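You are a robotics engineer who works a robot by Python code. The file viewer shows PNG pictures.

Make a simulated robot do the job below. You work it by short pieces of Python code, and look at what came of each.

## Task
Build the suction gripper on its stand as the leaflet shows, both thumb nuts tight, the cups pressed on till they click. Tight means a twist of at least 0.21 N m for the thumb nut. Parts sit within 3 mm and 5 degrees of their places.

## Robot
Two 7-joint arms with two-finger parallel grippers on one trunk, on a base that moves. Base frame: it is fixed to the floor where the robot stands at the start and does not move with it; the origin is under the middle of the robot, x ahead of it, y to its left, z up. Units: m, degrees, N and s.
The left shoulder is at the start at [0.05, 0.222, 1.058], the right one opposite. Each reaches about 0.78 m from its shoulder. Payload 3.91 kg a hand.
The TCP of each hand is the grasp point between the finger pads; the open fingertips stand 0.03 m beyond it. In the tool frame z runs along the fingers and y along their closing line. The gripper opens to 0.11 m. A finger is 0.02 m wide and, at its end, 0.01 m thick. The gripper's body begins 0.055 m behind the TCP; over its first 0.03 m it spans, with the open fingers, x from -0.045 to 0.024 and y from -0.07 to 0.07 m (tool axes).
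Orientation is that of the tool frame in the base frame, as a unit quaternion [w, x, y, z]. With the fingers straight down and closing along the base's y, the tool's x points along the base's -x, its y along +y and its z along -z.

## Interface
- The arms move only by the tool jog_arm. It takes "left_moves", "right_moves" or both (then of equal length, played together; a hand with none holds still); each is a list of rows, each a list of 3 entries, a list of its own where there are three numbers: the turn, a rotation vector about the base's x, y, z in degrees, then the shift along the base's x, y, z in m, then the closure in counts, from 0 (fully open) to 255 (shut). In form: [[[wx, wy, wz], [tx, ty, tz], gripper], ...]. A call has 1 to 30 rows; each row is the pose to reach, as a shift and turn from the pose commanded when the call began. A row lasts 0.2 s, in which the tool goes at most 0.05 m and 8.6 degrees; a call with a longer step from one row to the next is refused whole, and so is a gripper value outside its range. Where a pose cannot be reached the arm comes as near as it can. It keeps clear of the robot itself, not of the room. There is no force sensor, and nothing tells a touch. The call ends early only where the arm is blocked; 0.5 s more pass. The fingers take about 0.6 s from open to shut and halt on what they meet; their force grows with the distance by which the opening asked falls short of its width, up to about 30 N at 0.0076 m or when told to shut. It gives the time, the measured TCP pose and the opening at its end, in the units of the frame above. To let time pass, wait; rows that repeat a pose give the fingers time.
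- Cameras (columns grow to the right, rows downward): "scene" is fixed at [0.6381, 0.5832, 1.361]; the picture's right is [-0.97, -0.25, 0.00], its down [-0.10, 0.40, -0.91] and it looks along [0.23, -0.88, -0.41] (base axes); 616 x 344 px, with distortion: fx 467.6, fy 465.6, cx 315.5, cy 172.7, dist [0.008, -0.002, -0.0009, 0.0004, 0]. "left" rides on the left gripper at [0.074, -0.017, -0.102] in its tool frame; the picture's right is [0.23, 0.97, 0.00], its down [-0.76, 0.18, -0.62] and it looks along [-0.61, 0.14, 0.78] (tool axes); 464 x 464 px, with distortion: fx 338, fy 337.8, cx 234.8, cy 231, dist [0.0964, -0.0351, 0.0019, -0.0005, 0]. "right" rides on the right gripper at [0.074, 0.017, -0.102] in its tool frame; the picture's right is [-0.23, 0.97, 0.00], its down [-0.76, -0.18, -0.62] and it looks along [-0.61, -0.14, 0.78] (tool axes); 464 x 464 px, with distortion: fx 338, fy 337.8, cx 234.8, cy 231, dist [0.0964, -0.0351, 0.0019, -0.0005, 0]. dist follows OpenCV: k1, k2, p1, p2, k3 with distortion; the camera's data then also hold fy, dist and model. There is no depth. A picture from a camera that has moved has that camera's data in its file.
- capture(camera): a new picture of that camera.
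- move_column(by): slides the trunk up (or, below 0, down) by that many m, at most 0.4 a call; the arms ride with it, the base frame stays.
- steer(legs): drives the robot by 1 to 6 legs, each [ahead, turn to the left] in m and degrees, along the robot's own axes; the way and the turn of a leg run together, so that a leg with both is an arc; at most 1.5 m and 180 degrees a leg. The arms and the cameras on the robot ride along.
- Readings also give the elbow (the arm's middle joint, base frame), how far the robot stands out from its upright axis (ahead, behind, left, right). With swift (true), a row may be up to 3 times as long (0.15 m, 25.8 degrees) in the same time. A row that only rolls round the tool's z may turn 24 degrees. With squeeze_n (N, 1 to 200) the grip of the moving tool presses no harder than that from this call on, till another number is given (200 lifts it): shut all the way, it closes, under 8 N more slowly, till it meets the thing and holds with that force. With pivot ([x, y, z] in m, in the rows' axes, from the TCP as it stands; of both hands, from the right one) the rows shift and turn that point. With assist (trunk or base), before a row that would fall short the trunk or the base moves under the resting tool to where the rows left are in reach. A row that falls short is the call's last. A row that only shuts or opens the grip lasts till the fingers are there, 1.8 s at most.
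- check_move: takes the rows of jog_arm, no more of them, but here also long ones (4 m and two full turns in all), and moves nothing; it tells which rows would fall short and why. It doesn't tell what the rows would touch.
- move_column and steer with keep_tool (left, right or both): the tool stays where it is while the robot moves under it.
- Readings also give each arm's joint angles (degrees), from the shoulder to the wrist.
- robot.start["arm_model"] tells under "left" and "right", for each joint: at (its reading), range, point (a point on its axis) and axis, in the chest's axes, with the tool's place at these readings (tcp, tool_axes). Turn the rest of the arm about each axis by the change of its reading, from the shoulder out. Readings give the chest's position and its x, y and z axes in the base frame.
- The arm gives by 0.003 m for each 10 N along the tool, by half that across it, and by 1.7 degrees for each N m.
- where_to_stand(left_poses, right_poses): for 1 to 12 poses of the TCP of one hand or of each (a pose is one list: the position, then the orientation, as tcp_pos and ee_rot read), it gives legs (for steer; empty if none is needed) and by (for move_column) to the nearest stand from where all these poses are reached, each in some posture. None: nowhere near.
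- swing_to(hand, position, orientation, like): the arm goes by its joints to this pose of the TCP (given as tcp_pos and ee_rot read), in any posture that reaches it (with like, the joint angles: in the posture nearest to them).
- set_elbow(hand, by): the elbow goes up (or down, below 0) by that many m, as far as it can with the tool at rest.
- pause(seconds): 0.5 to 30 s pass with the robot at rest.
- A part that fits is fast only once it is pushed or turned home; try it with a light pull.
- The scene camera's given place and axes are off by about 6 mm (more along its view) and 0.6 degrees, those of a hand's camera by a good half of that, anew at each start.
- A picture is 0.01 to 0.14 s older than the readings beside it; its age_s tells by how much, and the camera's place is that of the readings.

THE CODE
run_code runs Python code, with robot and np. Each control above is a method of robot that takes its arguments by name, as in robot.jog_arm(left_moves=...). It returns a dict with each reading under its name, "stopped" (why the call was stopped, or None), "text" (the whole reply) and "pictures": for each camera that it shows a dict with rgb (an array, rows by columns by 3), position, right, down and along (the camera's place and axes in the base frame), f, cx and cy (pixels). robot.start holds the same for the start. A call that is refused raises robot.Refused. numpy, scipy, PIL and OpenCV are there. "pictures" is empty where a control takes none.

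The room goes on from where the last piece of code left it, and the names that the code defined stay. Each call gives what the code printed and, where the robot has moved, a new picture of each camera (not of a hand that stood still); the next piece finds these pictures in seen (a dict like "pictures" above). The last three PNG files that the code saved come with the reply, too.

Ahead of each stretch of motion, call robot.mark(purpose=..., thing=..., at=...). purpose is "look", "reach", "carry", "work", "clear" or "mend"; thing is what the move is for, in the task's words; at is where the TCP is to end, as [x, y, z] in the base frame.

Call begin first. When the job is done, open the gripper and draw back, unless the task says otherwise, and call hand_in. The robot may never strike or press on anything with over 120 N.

Request:
begin()

```text
The code runs in /workdir/runs/start0.
time_s: 0.0
left_tcp_pos: [0.4391, 0.1536, 1.1676]
left_ee_rot: [0.001, 0.0, 1.0, 0.001]
left_opening: 0.1099
left_joint angles: [128.3, 27.6, -91.3, 72.2, -60.9, 115.2, -129.2]
left_elbow: [0.2648, 0.3421, 1.2291]
right_tcp_pos: [0.3798, -0.5284, 1.0886]
right_ee_rot: [0.0, 0.0, 1.0, 0.001]
right_opening: 0.1102
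right_joint angles: [137.6, 5.5, 109.3, 70.6, 37.8, 88.4, 113.4]
right_elbow: [0.2555, -0.2645, 1.2687]
trunk travel left (down, up): [-0.3, 0.182]
robot x, y, heading: [0.0002, -0.001, -0.2]
stands out: [0.488, 0.293, 0.406, 0.599]
chest position: [0.0, -0.0009, 1.0582]
chest axes: [[1.0, 0.0, 0.0], [0.0, 1.0, 0.0], [0.0, 0.0, 1.0]]
at 0 s; pictures: scene, right, left
```

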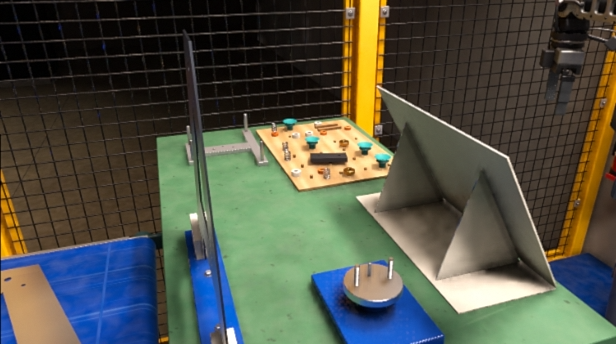

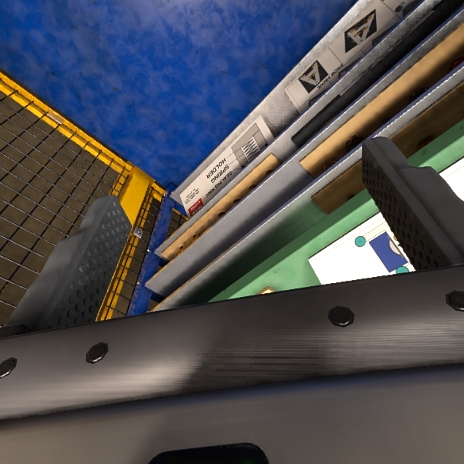

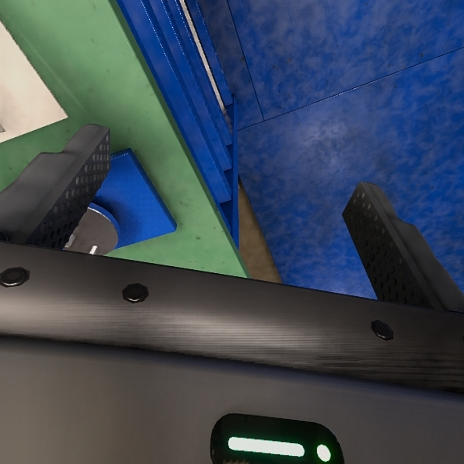

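```python
import cv2, json
from PIL import Image
print(robot.start.keys())
for k,v in robot.start.items():
    if k not in('pictures',): print(k, v)
P=robot.start['pictures']
for c in P:
    print(c,{k:(v if k!='rgb' else v.shape) for k,v in P[c].items()})
im=P['scene']['rgb']
Image.fromarray(im).resize((616*3,344*3),Image.LANCZOS).save('s.png')
Image.fromarray(im[100:210,170:410]).resize((240*7,110*7),Image.LANCZOS).save('s2.png')
```

```text
dict_keys(['stopped', 'text', 'time_s', 'left_tcp_pos', 'left_ee_rot', 'left_opening', 'left_joint angles', 'left_elbow', 'right_tcp_pos', 'right_ee_rot', 'right_opening', 'right_joint angles', 'right_elbow', 'trunk travel left (down, up)', 'robot x, y, heading', 'stands out', 'chest position', 'chest axes', 'pictures', 'arm_model'])
stopped None
text time_s: 0.0
left_tcp_pos: [0.4391, 0.1536, 1.1676]
left_ee_rot: [0.001, 0.0, 1.0, 0.001]
left_opening: 0.1099
left_joint angles: [128.3, 27.6, -91.3, 72.2, -60.9, 115.2, -129.2]
left_elbow: [0.2648, 0.3421, 1.2291]
right_tcp_pos: [0.3798, -0.5284, 1.0886]
right_ee_rot: [0.0, 0.0, 1.0, 0.001]
right_opening: 0.1102
right_joint angles: [137.6, 5.5, 109.3, 70.6, 37.8, 88.4, 113.4]
right_elbow: [0.2555, -0.2645, 1.2687]
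trunk travel left (down, up): [-0.3, 0.182]
robot x, y, heading: [0.0002, -0.001, -0.2]
stands out: [0.488, 0.293, 0.406, 0.599]
chest position: [0.0, -0.0009, 1.0582]
chest axes: [[1.0, 0.0, 0.0], [0.0, 1.0, 0.0], [0.0, 0.0, 1.0]]
time_s 0.0
left_tcp_pos [0.4391, 0.1536, 1.1676]
left_ee_rot [0.001, 0.0, 1.0, 0.001]
left_opening 0.1099
left_joint angles [128.3, 27.6, -91.3, 72.2, -60.9, 115.2, -129.2]
left_elbow [0.2648, 0.3421, 1.2291]
right_tcp_pos [0.3798, -0.5284, 1.0886]
right_ee_rot [0.0, 0.0, 1.0, 0.001]
right_opening 0.1102
right_joint angles [137.6, 5.5, 109.3, 70.6, 37.8, 88.4, 113.4]
right_elbow [0.2555, -0.2645, 1.2687]
trunk travel left (down, up) [-0.3, 0.182]
robot x, y, heading [0.0002, -0.001, -0.2]
stands out [0.488, 0.293, 0.406, 0.599]
chest position [0.0, -0.0009, 1.0582]
chest axes [[1.0, 0.0, 0.0], [0.0, 1.0, 0.0], [0.0, 0.0, 1.0]]
arm_model {'left': {'at': [128.34, 27.6, -91.28, 72.16, -60.87, 115.16, -129.18], 'range': [[-66.0, 170.0], [-23.0, 147.0], [-147.0, 147.0], [2.0, 144.0], [-164.0, 164.0], [-115.0, 115.0], [-172.0, 172.0]], 'point': [[0.05, 0.1578, 0.0], [0.05, 0.2222, 0.0], [0.1121, 0.2636, 0.0491], [0.2644, 0.3424, 0.169], [0.328, 0.292, 0.217], [0.44, 0.1546, 0.3003], [0.4401, 0.1546, 0.2453]], 'axis': [[0.0, -1.0, 0.0], [-0.6203, 0.0, 0.7844], [-0.6951, -0.4633, -0.5497], [0.6121, 0.0197, -0.7906], [-0.5719, 0.7014, -0.4253], [0.775, 0.632, 0.0001], [-0.0002, 0.0001, 1.0]], 'slides': [False, False, False, False, False, False, False], 'tcp': [0.4401, 0.1546, 0.1103], 'tool_axes': [[-1.0, -0.0002, -0.0002], [-0.0002, 1.0, -0.0001], [0.0002, -0.0001, -1.0]]}, 'right': {'at': [137.57, 5.46, 109.34, 70.56, 37.84, 88.36, 113.4], 'range': [[-66.0, 170.0], [-23.0, 147.0], [-147.0, 147.0], [2.0, 144.0], [-164.0, 164.0], [-115.0, 115.0], [-172.0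, 172.0]], 'point': [[0.05, -0.1578, 0.0], [0.05, -0.2222, 0.0], [0.11, -0.2307, 0.0656], [0.2535, -0.2693, 0.2129], [0.3016, -0.3494, 0.226], [0.3793, -0.5291, 0.2204], [0.3793, -0.5291, 0.1654]], 'axis': [[0.0, -1.0, 0.0], [0.7382, 0.0, -0.6746], [0.6716, -0.0951, 0.7348], [0.7177, 0.3297, -0.6133], [0.397, -0.9174, -0.0286], [0.9178, 0.3972, 0.0], [-0.0001, 0.0001, -1.0]], 'slides': [False, False, False, False, False, False, False], 'tcp': [0.3793, -0.5291, 0.0304], 'tool_axes': [[-1.0, 0.0, 0.0001], [0.0, 1.0, 0.0001], [-0.0001, 0.0001, -1.0]]}}
scene {'position': array([0.6381, 0.5832, 1.361 ]), 'right': array([-0.9676, -0.2523,  0.    ]), 'down': array([-0.1036,  0.3972, -0.9119]), 'along': array([ 0.2301, -0.8823, -0.4105]), 'f': 467.6, 'cx': 315.5, 'cy': 172.7, 'fy': 465.6, 'dist': array([ 0.008 , -0.002 , -0.0009,  0.0004,  0.    ]), 'model': 'radial', 'age_s': 0.059, 'rgb': (344, 616, 3)}
right {'position': array([ 0.3057, -0.5123,  1.1906]), 'right': array([ 0.2286,  0.9735, -0.0019]), 'down': array([ 0.7617, -0.1777,  0.623 ]), 'along': array([ 0.6062, -0.1438, -0.7821]), 'f': 338.0, 'cx': 234.8, 'cy': 231.0, 'fy': 337.8, 'dist': array([ 0.0964, -0.0351,  0.0019, -0.0005,  0.    ]), 'model': 'radial', 'age_s': 0.03, 'rgb': (464, 464, 3)}
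left {'position': array([0.3667, 0.1382, 1.2707]), 'right': array([-2.263e-01,  9.741e-01, -6.000e-04]), 'down': array([0.7609, 0.1772, 0.6242]), 'along': array([ 0.6082,  0.1409, -0.7813]), 'f': 338.0, 'cx': 234.8, 'cy': 231.0, 'fy': 337.8, 'dist': array([ 0.0964, -0.0351,  0.0019, -0.0005,  0.    ]), 'model': 'radial', 'age_s': 0.052, 'rgb': (464, 464, 3)}
at 0 s; pictures: s.png, s2.png
```

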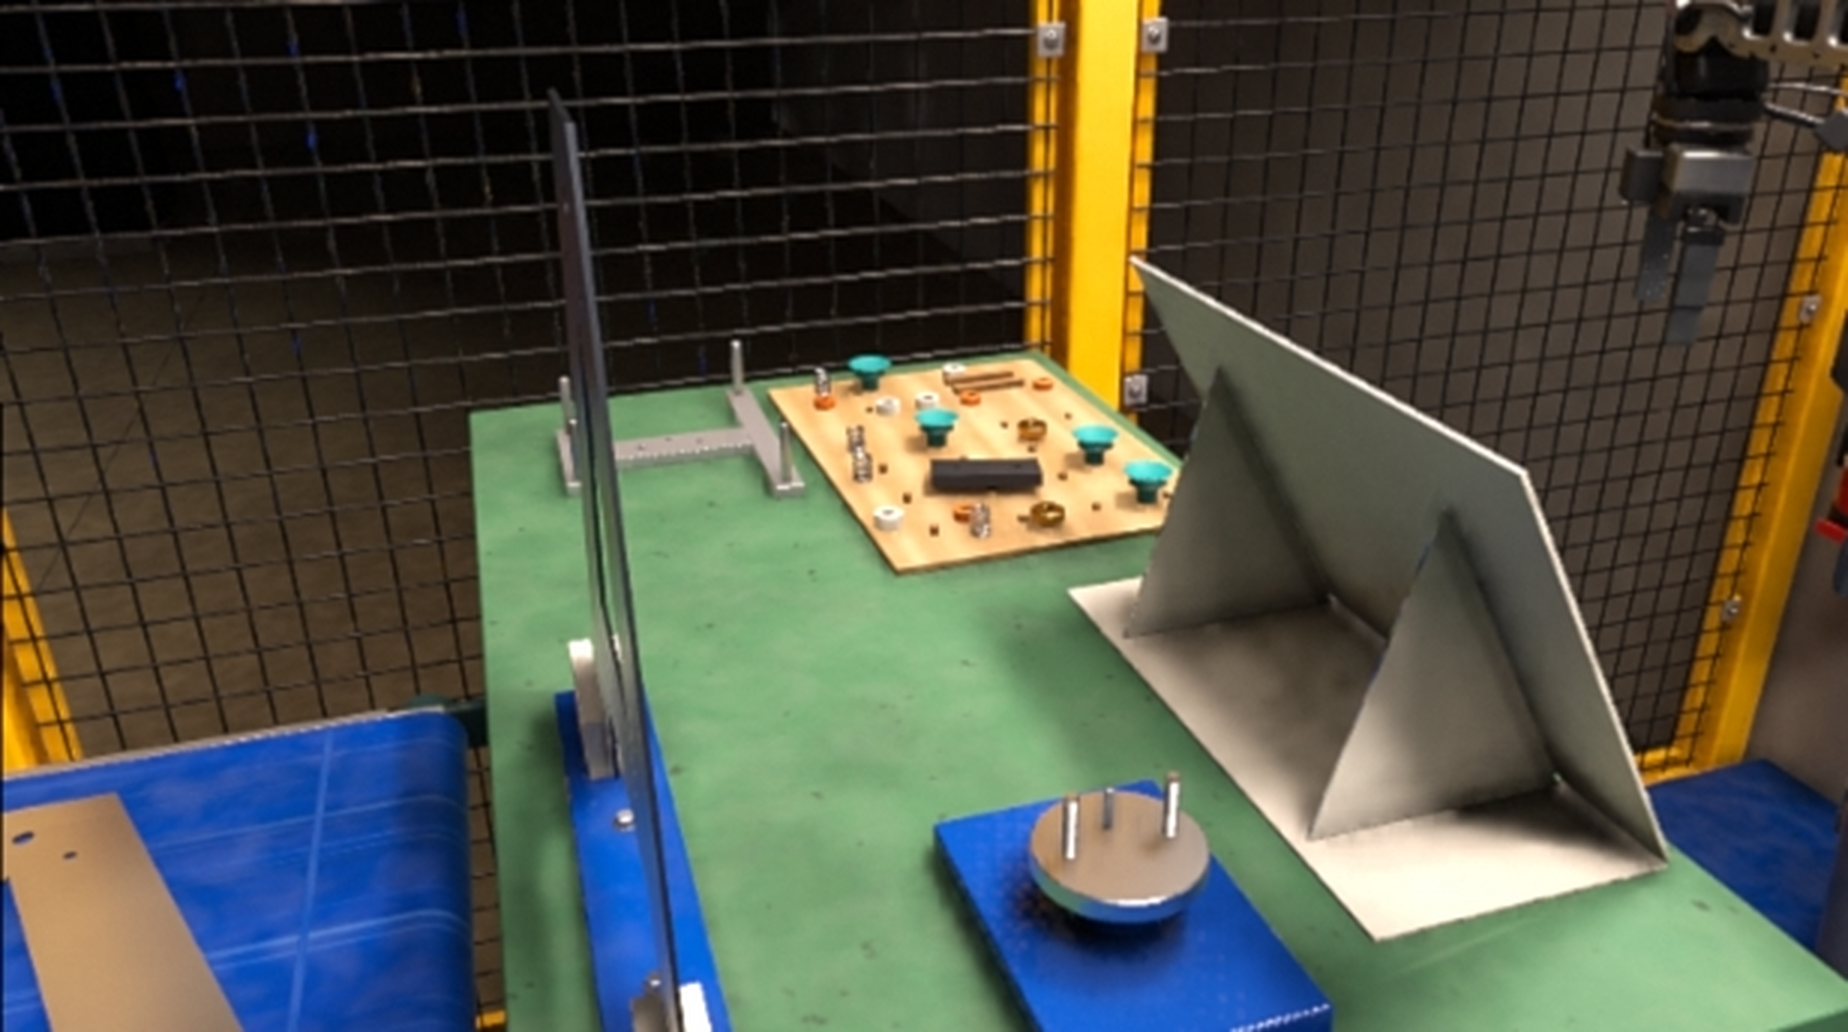

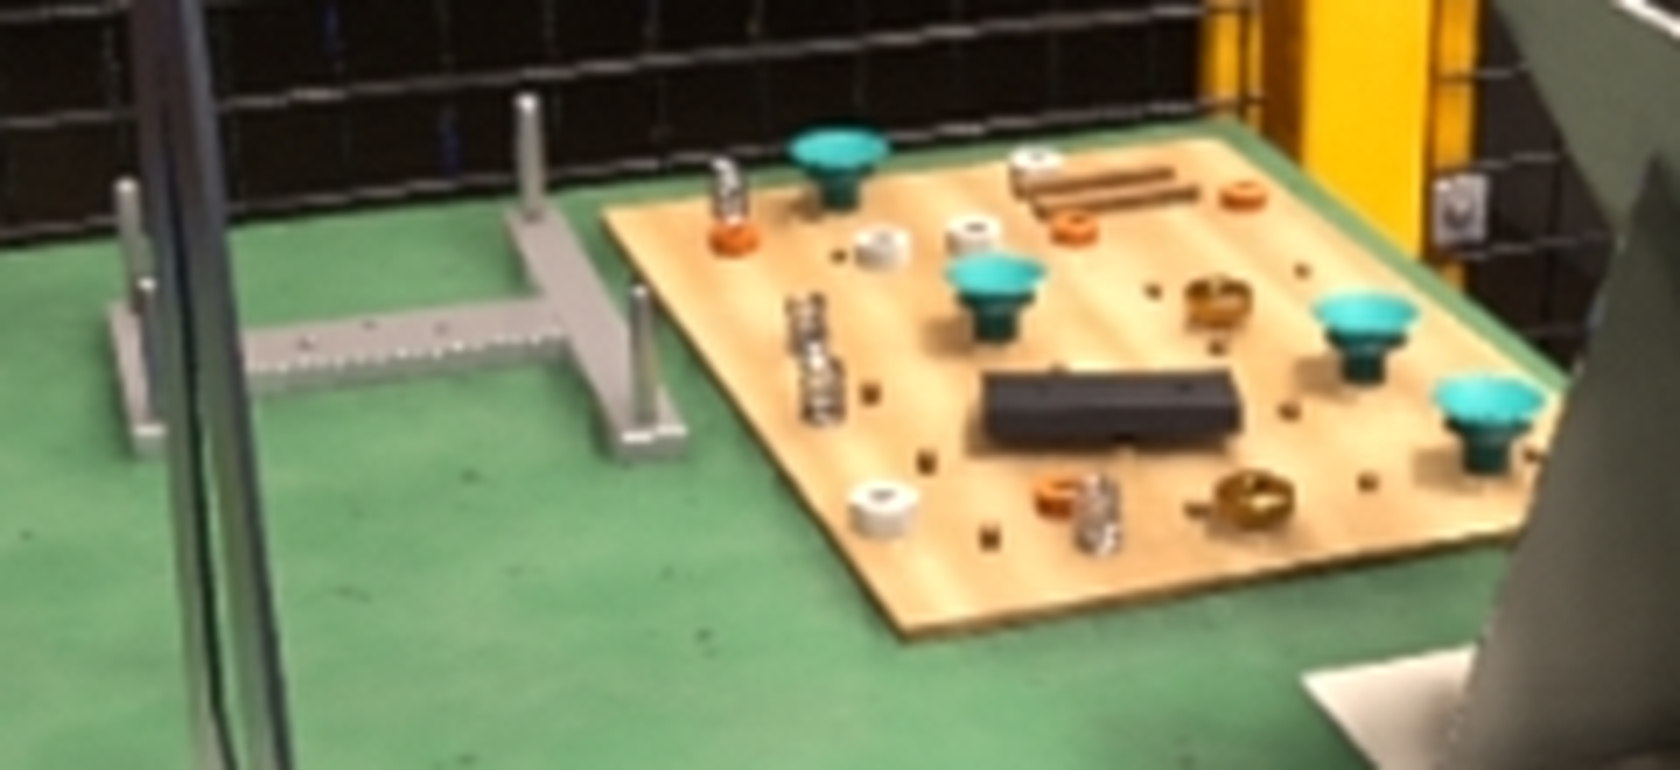

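```python
from scipy.spatial.transform import Rotation as Rot
np.set_printoptions(precision=4,suppress=True,linewidth=160)
def Kof(c): return np.array([[c['f'],0,c['cx']],[0,c['fy'],c['cy']],[0,0,1.]])
def Rof(c):
    R=np.array([c['right'],c['down'],c['along']],float).T
    u,s,vt=np.linalg.svd(R); return u@vt
def ray(c,uv):
    p=cv2.undistortPointsIter(np.array(uv,float).reshape(1,1,2),Kof(c),np.array(c['dist'],float),None,None,(cv2.TERM_CRITERIA_COUNT|cv2.TERM_CRITERIA_EPS,50,1e-9)).ravel()
    d=Rof(c)@np.array([p[0],p[1],1.]); return np.array(c['position'],float),d/np.linalg.norm(d)
def onz(c,uv,z):
    o,d=ray(c,uv); return o+d*(z-o[2])/d[2]
def proj(c,X):
    X=np.array(X,float).reshape(-1,3); Y=(X-c['position'])@Rof(c)
    p,_=cv2.projectPoints(Y,np.zeros(3),np.zeros(3),Kof(c),np.array(c['dist'],float)); return p.reshape(-1,2)
def tri(*obs):
    A=np.zeros((3,3));b=np.zeros(3);rs=[]
    for c,uv in obs:
        o,d=ray(c,uv);M=np.eye(3)-np.outer(d,d);A+=M;b+=M@o;rs.append((o,M))
    X=np.linalg.solve(A,b); return X,[round(float(np.linalg.norm(M@(X-o))),4) for o,M in rs]
def crop(c,x0,y0,x1,y1,s=4,name='c.png',grid=0,pts=None,gain=1):
    im=c['rgb'] if isinstance(c,dict) else c
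    x0=int(max(0,x0));y0=int(max(0,y0));x1=int(min(im.shape[1],x1));y1=int(min(im.shape[0],y1))
    a=cv2.resize(np.ascontiguousarray(im[y0:y1,x0:x1]),None,fx=s,fy=s,interpolation=cv2.INTER_CUBIC)
    if gain!=1: a=(255*(a/255.)**(1/gain)).astype(np.uint8)
    if grid:
        for x in range((x0//grid+1)*grid,x1,grid):
            X=int((x-x0+.5)*s); cv2.line(a,(X,0),(X,10),(255,255,0),1); cv2.putText(a,str(x),(X-12,22),0,.4,(255,255,0),1)
            for y in range((y0//grid+1)*grid,y1,grid):
                cv2.circle(a,(X,int((y-y0+.5)*s)),1,(255,0,255),-1)
        for y in range((y0//grid+1)*grid,y1,grid):
            Y=int((y-y0+.5)*s); cv2.line(a,(0,Y),(10,Y),(255,255,0),1); cv2.putText(a,str(y),(12,Y+4),0,.4,(255,255,0),1)
    if pts is not None:
        for p in np.array(pts).reshape(-1,2):
            cv2.circle(a,(int(round((p[0]-x0+.5)*s)),int(round((p[1]-y0+.5)*s))),2,(255,0,0),-1)
    if name: Image.fromarray(a).save(name)
    return a
S0=P['scene'];L0=P['left'];R0=P['right']
crop(L0,0,0,300,300,4,'a.png',grid=20)
crop(S0,290,180,616,344,5,'b.png',grid=20)
crop(R0,200,100,464,320,5,'c.png',grid=20)
```

```text
at 0 s; pictures: a.png, b.png, c.png
```

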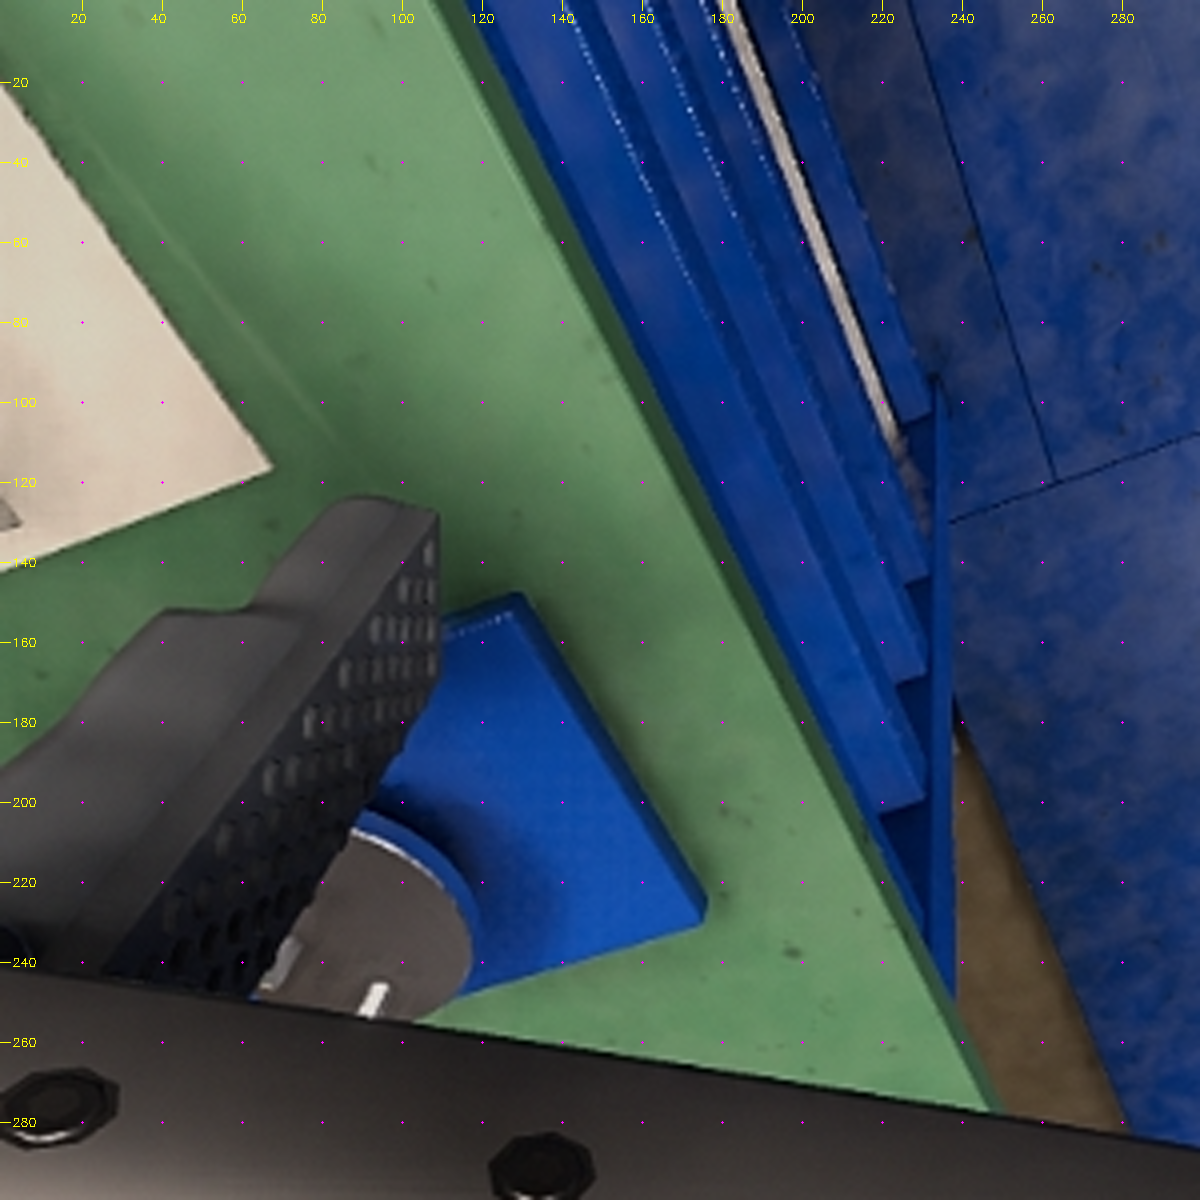

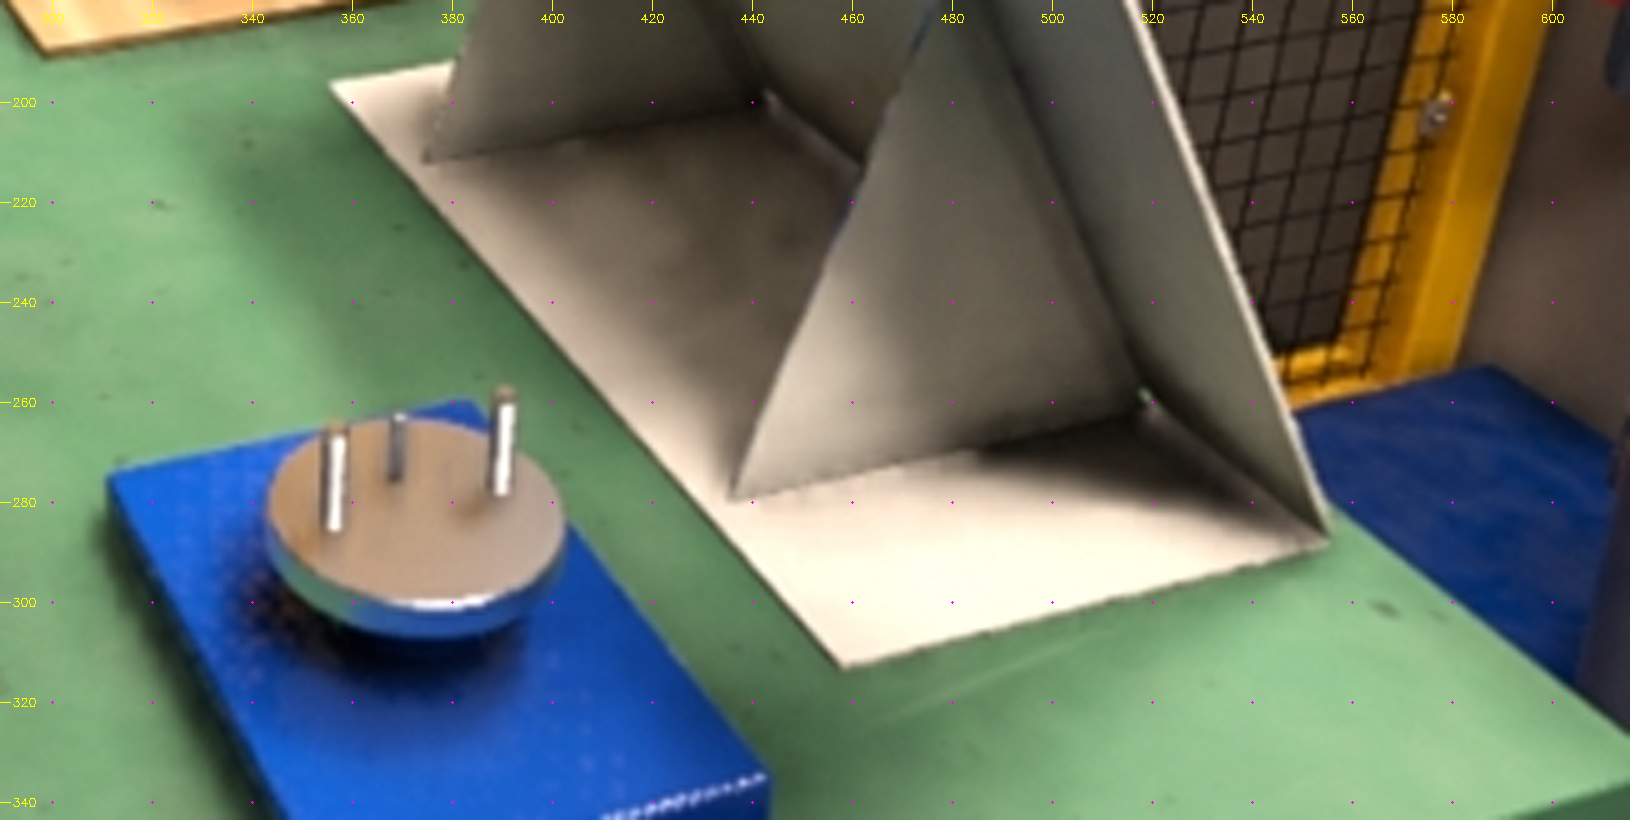

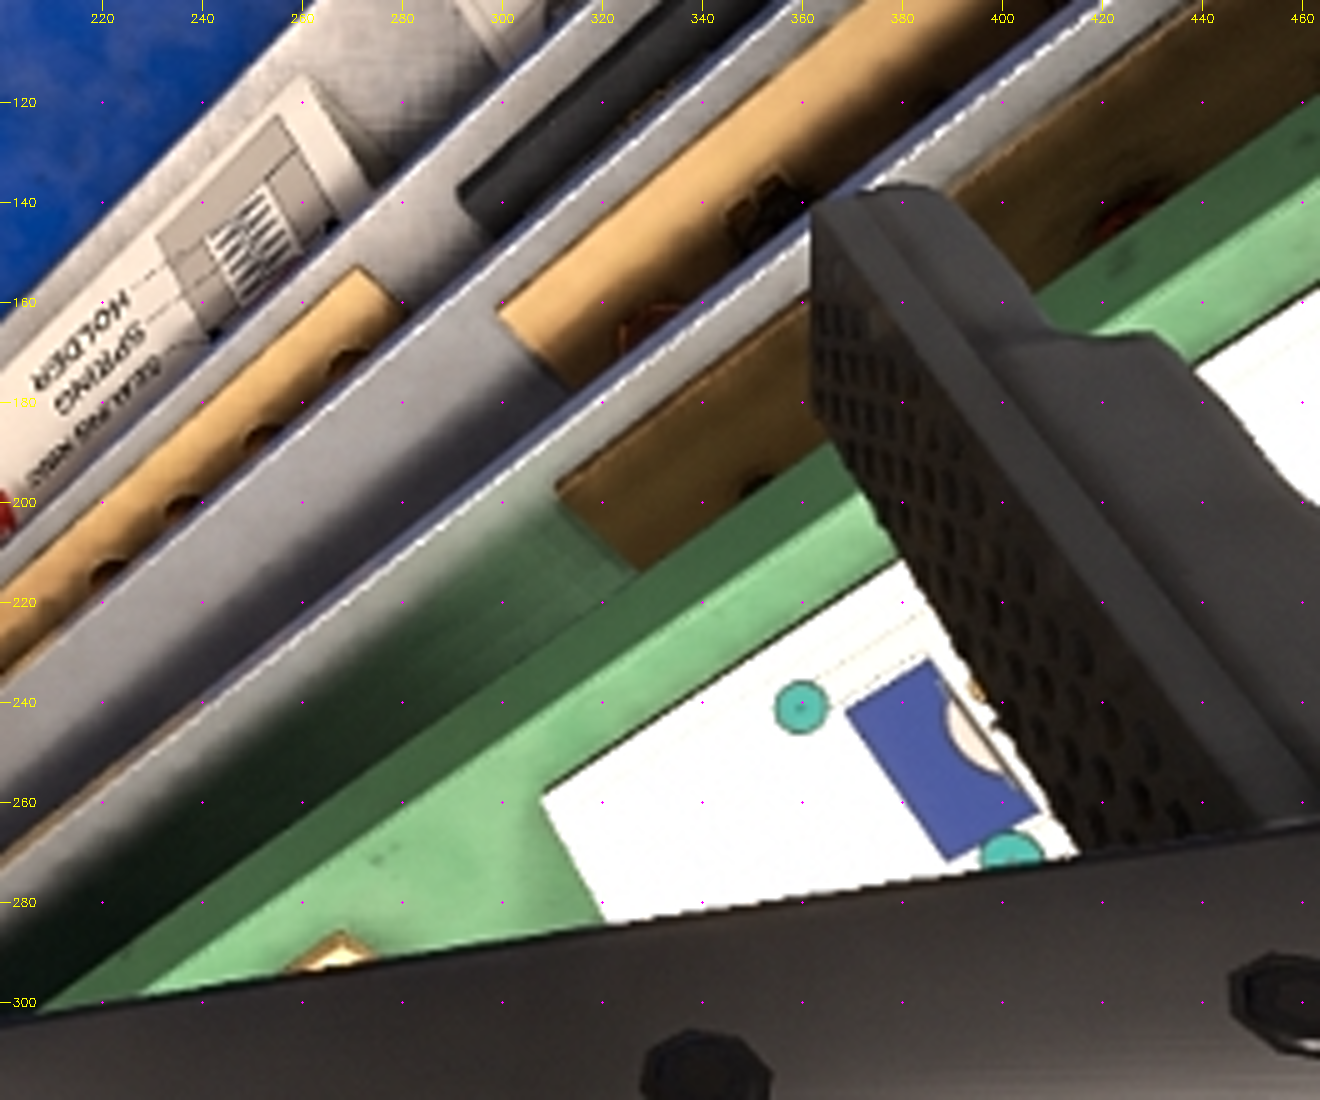

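```python
print('leaflet base corner',tri((S0,(458.5,313)),(L0,(67.5,116.3))))
print('gusset',tri((S0,(436,279)),(L0,(4.5,130.5))))
print('blue corner',tri((S0,(443,335)),(L0,(127,153))))
zt=0.86
X,_=tri((S0,(458.5,313)),(L0,(67.5,116.3))); zt=X[2]
for n,uv in dict(leafA=(355.5,196),leafB=(555,288),board1=(299,190),board2=(256.5,129.5),board3=(343,120),benchfar1=(157,137),benchfar2=(344,117),bench3=(616,327),bench4=(168,343),H1=(263,164),H2=(190,164),blk=(328,163),glassA=(186,236),glassB=(240,343)).items():
    print(n,onz(S0,uv,zt))
for uv in [(105,0),(248,277)]: print(onz(L0,uv,zt))
for uv in [(228,298),(464,135),(308,259),(267,286)]: print(onz(R0,uv,zt))
```

```text
leaflet base corner (array([ 0.5646, -0.0259,  0.8598]), [0.0046, 0.0046])
gusset (array([ 0.6006, -0.0992,  0.8629]), [0.0055, 0.0055])
blue corner (array([0.5883, 0.0467, 0.8753]), [0.0052, 0.0052])
leafA [ 0.7943 -0.3882  0.8598]
leafB [ 0.4097 -0.1363  0.8598]
board1 [ 0.9318 -0.3853  0.8598]
board2 [ 1.1944 -0.7814  0.8598]
board3 [ 0.9397 -0.9533  0.8598]
benchfar1 [ 1.4704 -0.6337  0.8598]
benchfar2 [ 0.9432 -0.9883  0.8598]
bench3 [ 0.3399 -0.0591  0.8598]
bench4 [0.9731 0.1402 0.8598]
H1 [ 1.0721 -0.5141  0.8598]
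H2 [ 1.2643 -0.4638  0.8598]
blk [ 0.9023 -0.5657  0.8598]
glassA [ 1.0919 -0.128   0.8598]
glassB [0.8728 0.1141 0.8598]
[0.4326 0.0228 0.8598]
[0.7813 0.2579 0.8598]
[ 0.6831 -0.6119  0.8598]
[ 0.495  -0.3247  0.8598]
[ 0.6306 -0.4891  0.8598]
[ 0.6705 -0.5513  0.8598]
at 0 s; pictures: none, as the robot has not moved
```

```python
th=np.radians(33.5); nb=np.array([np.cos(th),np.sin(th),0]); ub=np.array([np.sin(th),-np.cos(th),0]); C0=np.array([0.34,-0.06,0])
def toB(X): X=np.array(X)-C0; return np.array([X@ub,X@nb,X[2]])
def frB(u,n,z): return C0+u*ub+n*nb+np.array([0,0,z])
def onplane(c,uv,p0,nn):
    o,d=ray(c,uv); return o+d*((p0-o)@nn)/(d@nn)
print(toB(onplane(S0,(508,157),frB(0.1,0,0),ub)),toB(onplane(S0,(378,87),frB(0.524,0,0),ub)))
print('glass top',toB(onplane(S0,(184,30),frB(0,0.585,0),nb)),toB(onplane(S0,(190,41),frB(0,0.585,0),nb)))
print('flange',toB(onz(S0,(372.5,282),0.905)),toB(onz(L0,(80,232),0.905)))
print(tri((S0,(356,286)),(L0,(94,245.5))))
for uv in [(515,262),(545,259),(590,254)]: print('floor',toB(onz(S0,uv,0.0)))
for uv in [(0,75),(130,165),(165,195)]: print('floor R',toB(onz(R0,uv,0.0)))
def q2R(q): return Rot.from_quat([q[1],q[2],q[3],q[0]]).as_matrix()
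def R2q(R):
    q=Rot.from_matrix(R).as_quat(); return [float(q[3]),float(q[0]),float(q[1]),float(q[2])]
RD=np.diag([-1.,1,-1])
def Rz(a): return Rot.from_euler('z',a,degrees=True).as_matrix()
def Ry(a): return Rot.from_euler('y',a,degrees=True).as_matrix()
def Rx(a): return Rot.from_euler('x',a,degrees=True).as_matrix()
st=robot.start
CAM={}
for h in('left','right'):
    Rt=q2R(st[h+'_ee_rot']); c=P[h]
    CAM[h]=(Rt.T@(c['position']-np.array(st[h+'_tcp_pos'])),Rt.T@Rof(c)); print(h,CAM[h])
def vcam(h,p,R):
    c=dict(P[h]); t,Rc=CAM[h]; c['position']=np.array(p)+R@t; M=R@Rc; c['right'],c['down'],c['along']=M.T; return c
```

```text
[0.1    0.1663 1.1197] [0.524  0.1553 1.1168]
glass top [-0.0873  0.585   1.3261] [-0.1226  0.585   1.325 ]
flange [0.1627 0.3267 0.905 ] [0.1499 0.3333 0.905 ]
(array([0.721 , 0.0156, 0.9116]), [0.0046, 0.0046])
floor [ 1.1408 -0.9605  0.    ]
floor [ 1.1136 -1.1202  0.    ]
floor [ 1.0753 -1.3694  0.    ]
floor R [ 1.0996 -0.6104  0.    ]
floor R [ 1.0903 -0.1473  0.    ]
floor R [1.1095 0.03   0.    ]
left (array([ 0.0722, -0.0152, -0.1033]), array([[ 0.2263, -0.7621, -0.6066],
       [ 0.974 ,  0.1784,  0.1393],
       [ 0.0021, -0.6223,  0.7827]]))
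right (array([ 0.0741,  0.0163, -0.102 ]), array([[-0.2286, -0.7617, -0.6062],
       [ 0.9735, -0.1764, -0.1454],
       [ 0.0038, -0.6234,  0.7819]]))
at 0 s; pictures: none, as the robot has not moved
```

```python
from scipy.spatial.transform import Slerp
import time
last=dict(st)
cmd={h:[np.array(st[h+'_tcp_pos'],float),q2R(st[h+'_ee_rot']),0] for h in('left','right')}
def pose(h,r=None):
    r=r or last; return np.array(r[h+'_tcp_pos'],float),q2R(r[h+'_ee_rot'])
def sync(h):
    p,R=pose(h); cmd[h][0]=p; cmd[h][1]=R
def path_rows(p0,R0,g0,wps,v=0.035,w=7.0,nmin=1,ease=True):
    # wps: list of (p,R,g); rows along a polyline, eased at both ends
    ps=[p0]+[np.array(a[0],float) for a in wps]; Rs=[R0]+[a[1] for a in wps]; gs=[g0]+[a[2] for a in wps]
    L=[max(np.linalg.norm(ps[i+1]-ps[i])/v,np.degrees(Rot.from_matrix(Rs[i+1]@Rs[i].T).magnitude())/w,1e-3) for i in range(len(wps))]
    cum=np.r_[0,np.cumsum(L)]; T=cum[-1]
    n=max(nmin,int(np.ceil(T+(1.0 if ease and T>1.5 else 0))))
    wt=np.ones(n)
    if ease and n>=3: wt[0]=wt[-1]=0.5
    s=np.cumsum(wt)/wt.sum()*T
    sl=Slerp(cum,Rot.from_matrix(np.array(Rs))); out=[]
    for x in s:
        x=min(x,T)
        out.append((np.array([np.interp(x,cum,[q[k] for q in ps]) for k in range(3)]),sl(x).as_matrix(),int(round(np.interp(x,cum,gs)))))
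    return out
def rel(h,seq):
    p0,R0,_=cmd[h]
    return [[[float(a) for a in Rot.from_matrix(R@R0.T).as_rotvec(degrees=True)],[float(a) for a in p-p0],int(g)] for p,R,g in seq]
LOG=[]
def play(seqs,**kw):
    global last
    n=max(len(s) for s in seqs.values())
    seqs={h:list(s)+[s[-1]]*(n-len(s)) for h,s in seqs.items()}
    for i in range(0,n,30):
        r=robot.jog_arm(**{h+'_moves':rel(h,s[i:i+30]) for h,s in seqs.items()},**kw); last=r
        for h,s in seqs.items():
            e=s[i:i+30][-1]; cmd[h]=[e[0].copy(),e[1].copy(),e[2]]
        if r['stopped']:
            print('STOPPED',r['stopped'],r['text'])
            for h in seqs: sync(h)
            break
    for h in seqs:
        p,R=pose(h); print(h,'tcp',p,'err mm',(p-cmd[h][0])*1000,'rot err',Rot.from_matrix(R@cmd[h][1].T).as_rotvec(degrees=True).round(2),'open',r[h+'_opening'],'J',r[h+'_joint angles'])
    return r
def go(h,wps,v=0.035,w=7.0,nmin=1,**kw):
    return play({h:path_rows(*cmd[h],wps,v,w,nmin)},**kw)
def chk(h,wps):
    r=robot.check_move(**{h+'_moves':rel(h,wps)}); print(r['text']); return r
def lookpose(h,campos,target,uv,hdir):
    # tool pose with the camera at campos, target at pixel uv, and the picture's right as near hdir as may be
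    c=vcam(h,np.zeros(3),np.eye(3)); _,d=ray(c,uv); t,Rc=CAM[h]
    D=target-campos; D=D/np.linalg.norm(D)
    R,_=Rot.align_vectors([D,hdir],[d,Rc[:,0]],weights=[1000,1]); R=R.as_matrix()
    return campos-R@t,R
LC=frB(0.312,0.088,0.99)
pl,Rl=lookpose('right',frB(0.33,-0.255,1.19),LC,(232,122),-ub)
print(pl,toB(pl),Rl)
print(proj(vcam('right',pl,Rl),[frB(0.1,0.016,.86),frB(.524,.016,.86),frB(.1,.16,1.118),frB(.524,.16,1.118)]))
r=chk('right',[(pl,Rl,0)])
```

```text
[ 0.4076 -0.4015  1.1585] [ 0.3221 -0.1321  1.1585] [[-0.4858 -0.7214  0.4936]
 [-0.6172  0.683   0.3907]
 [-0.6189 -0.1149 -0.777 ]]
[[449.1387 -43.0911]
 [ -2.0317 -54.6932]
 [401.4836 243.8509]
 [ 53.6137 250.3764]]
every row is in reach
at 0 s; pictures: scene
```

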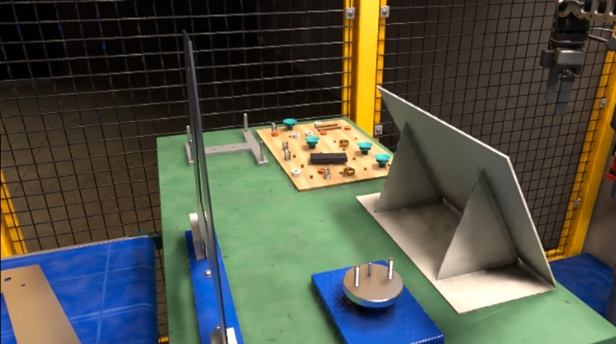

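```python
pl,Rl=lookpose('right',frB(0.335,-0.295,1.20),LC,(232,146),-ub)
print(proj(vcam('right',pl,Rl),[frB(0.1,0.016,.86),frB(.524,.016,.86),frB(.1,.16,1.118),frB(.524,.16,1.118)]))
robot.mark(purpose='look',thing='the leaflet',at=[float(x) for x in pl])
r=go('right',[(pl,Rl,0)])
c=robot.capture(camera='right')['pictures']['right']; LF1=c
Image.fromarray(c['rgb'][:320][::-1,::-1]).resize((464*3,320*3),Image.LANCZOS).save('a.png')
```

```text
[[418.7083   7.5871]
 [ 31.0009  -2.4777]
 [385.7428 254.8171]
 [ 69.2978 261.0465]]
right tcp [ 0.3741 -0.4289  1.1633] err mm [-1.1916 -1.2775 -0.5701] rot err [-0.1  -0.3  -0.12] open 0.1102 J [157.6, -0.9, 113.0, 88.9, 56.2, 94.4, 62.0]
at 2 s; pictures: scene, right, a.png
```

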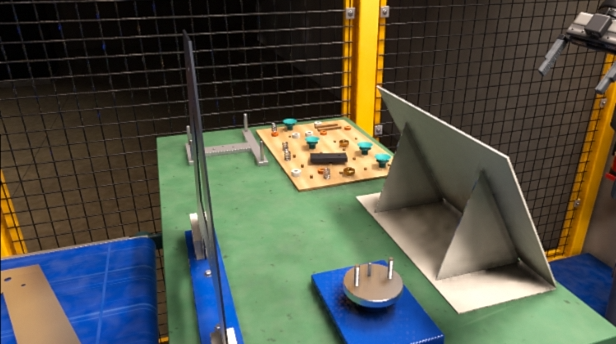

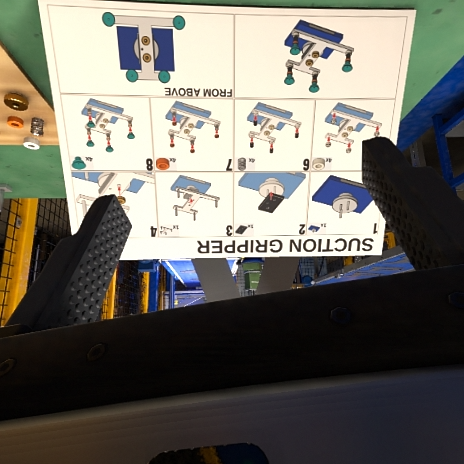

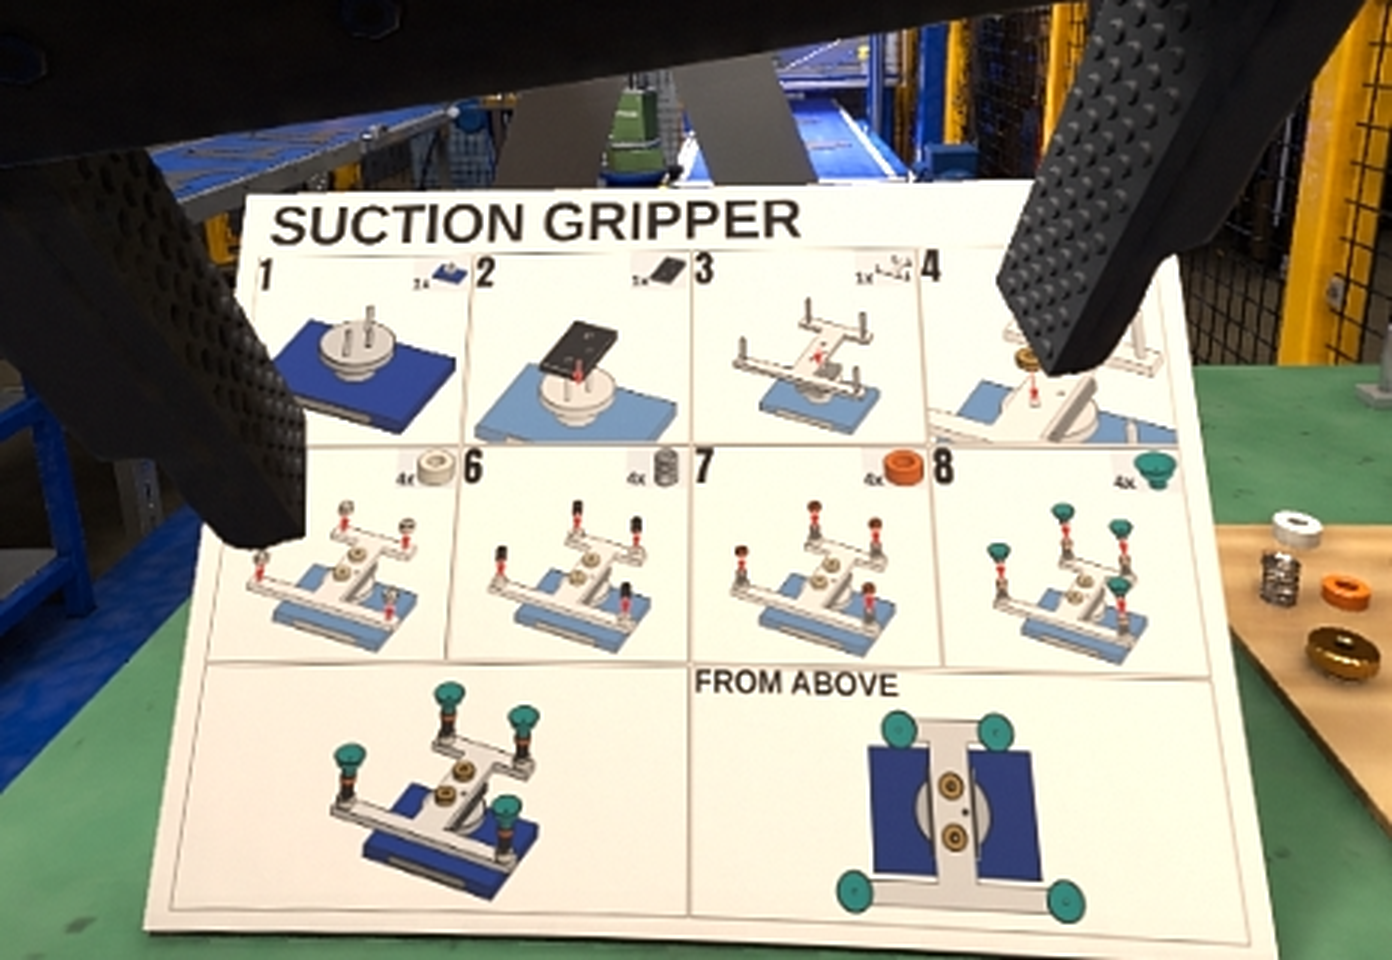

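```python
def avgcap(cam,n=4):
    cs=[robot.capture(camera=cam)['pictures'][cam] for _ in range(n)]
    c=dict(cs[-1]); c['rgb']=np.mean([x['rgb'].astype(float) for x in cs],0).round().astype(np.uint8)
    return c
LF1=avgcap('right',5)
f=LF1['rgb'][::-1,::-1]
crop(f,75,220,240,300,10,'a.png')
crop(f,225,220,400,300,10,'b.png')
crop(f,95,360,380,460,6,'c.png')
```

```text
at 2 s; pictures: a.png, b.png, c.png
```

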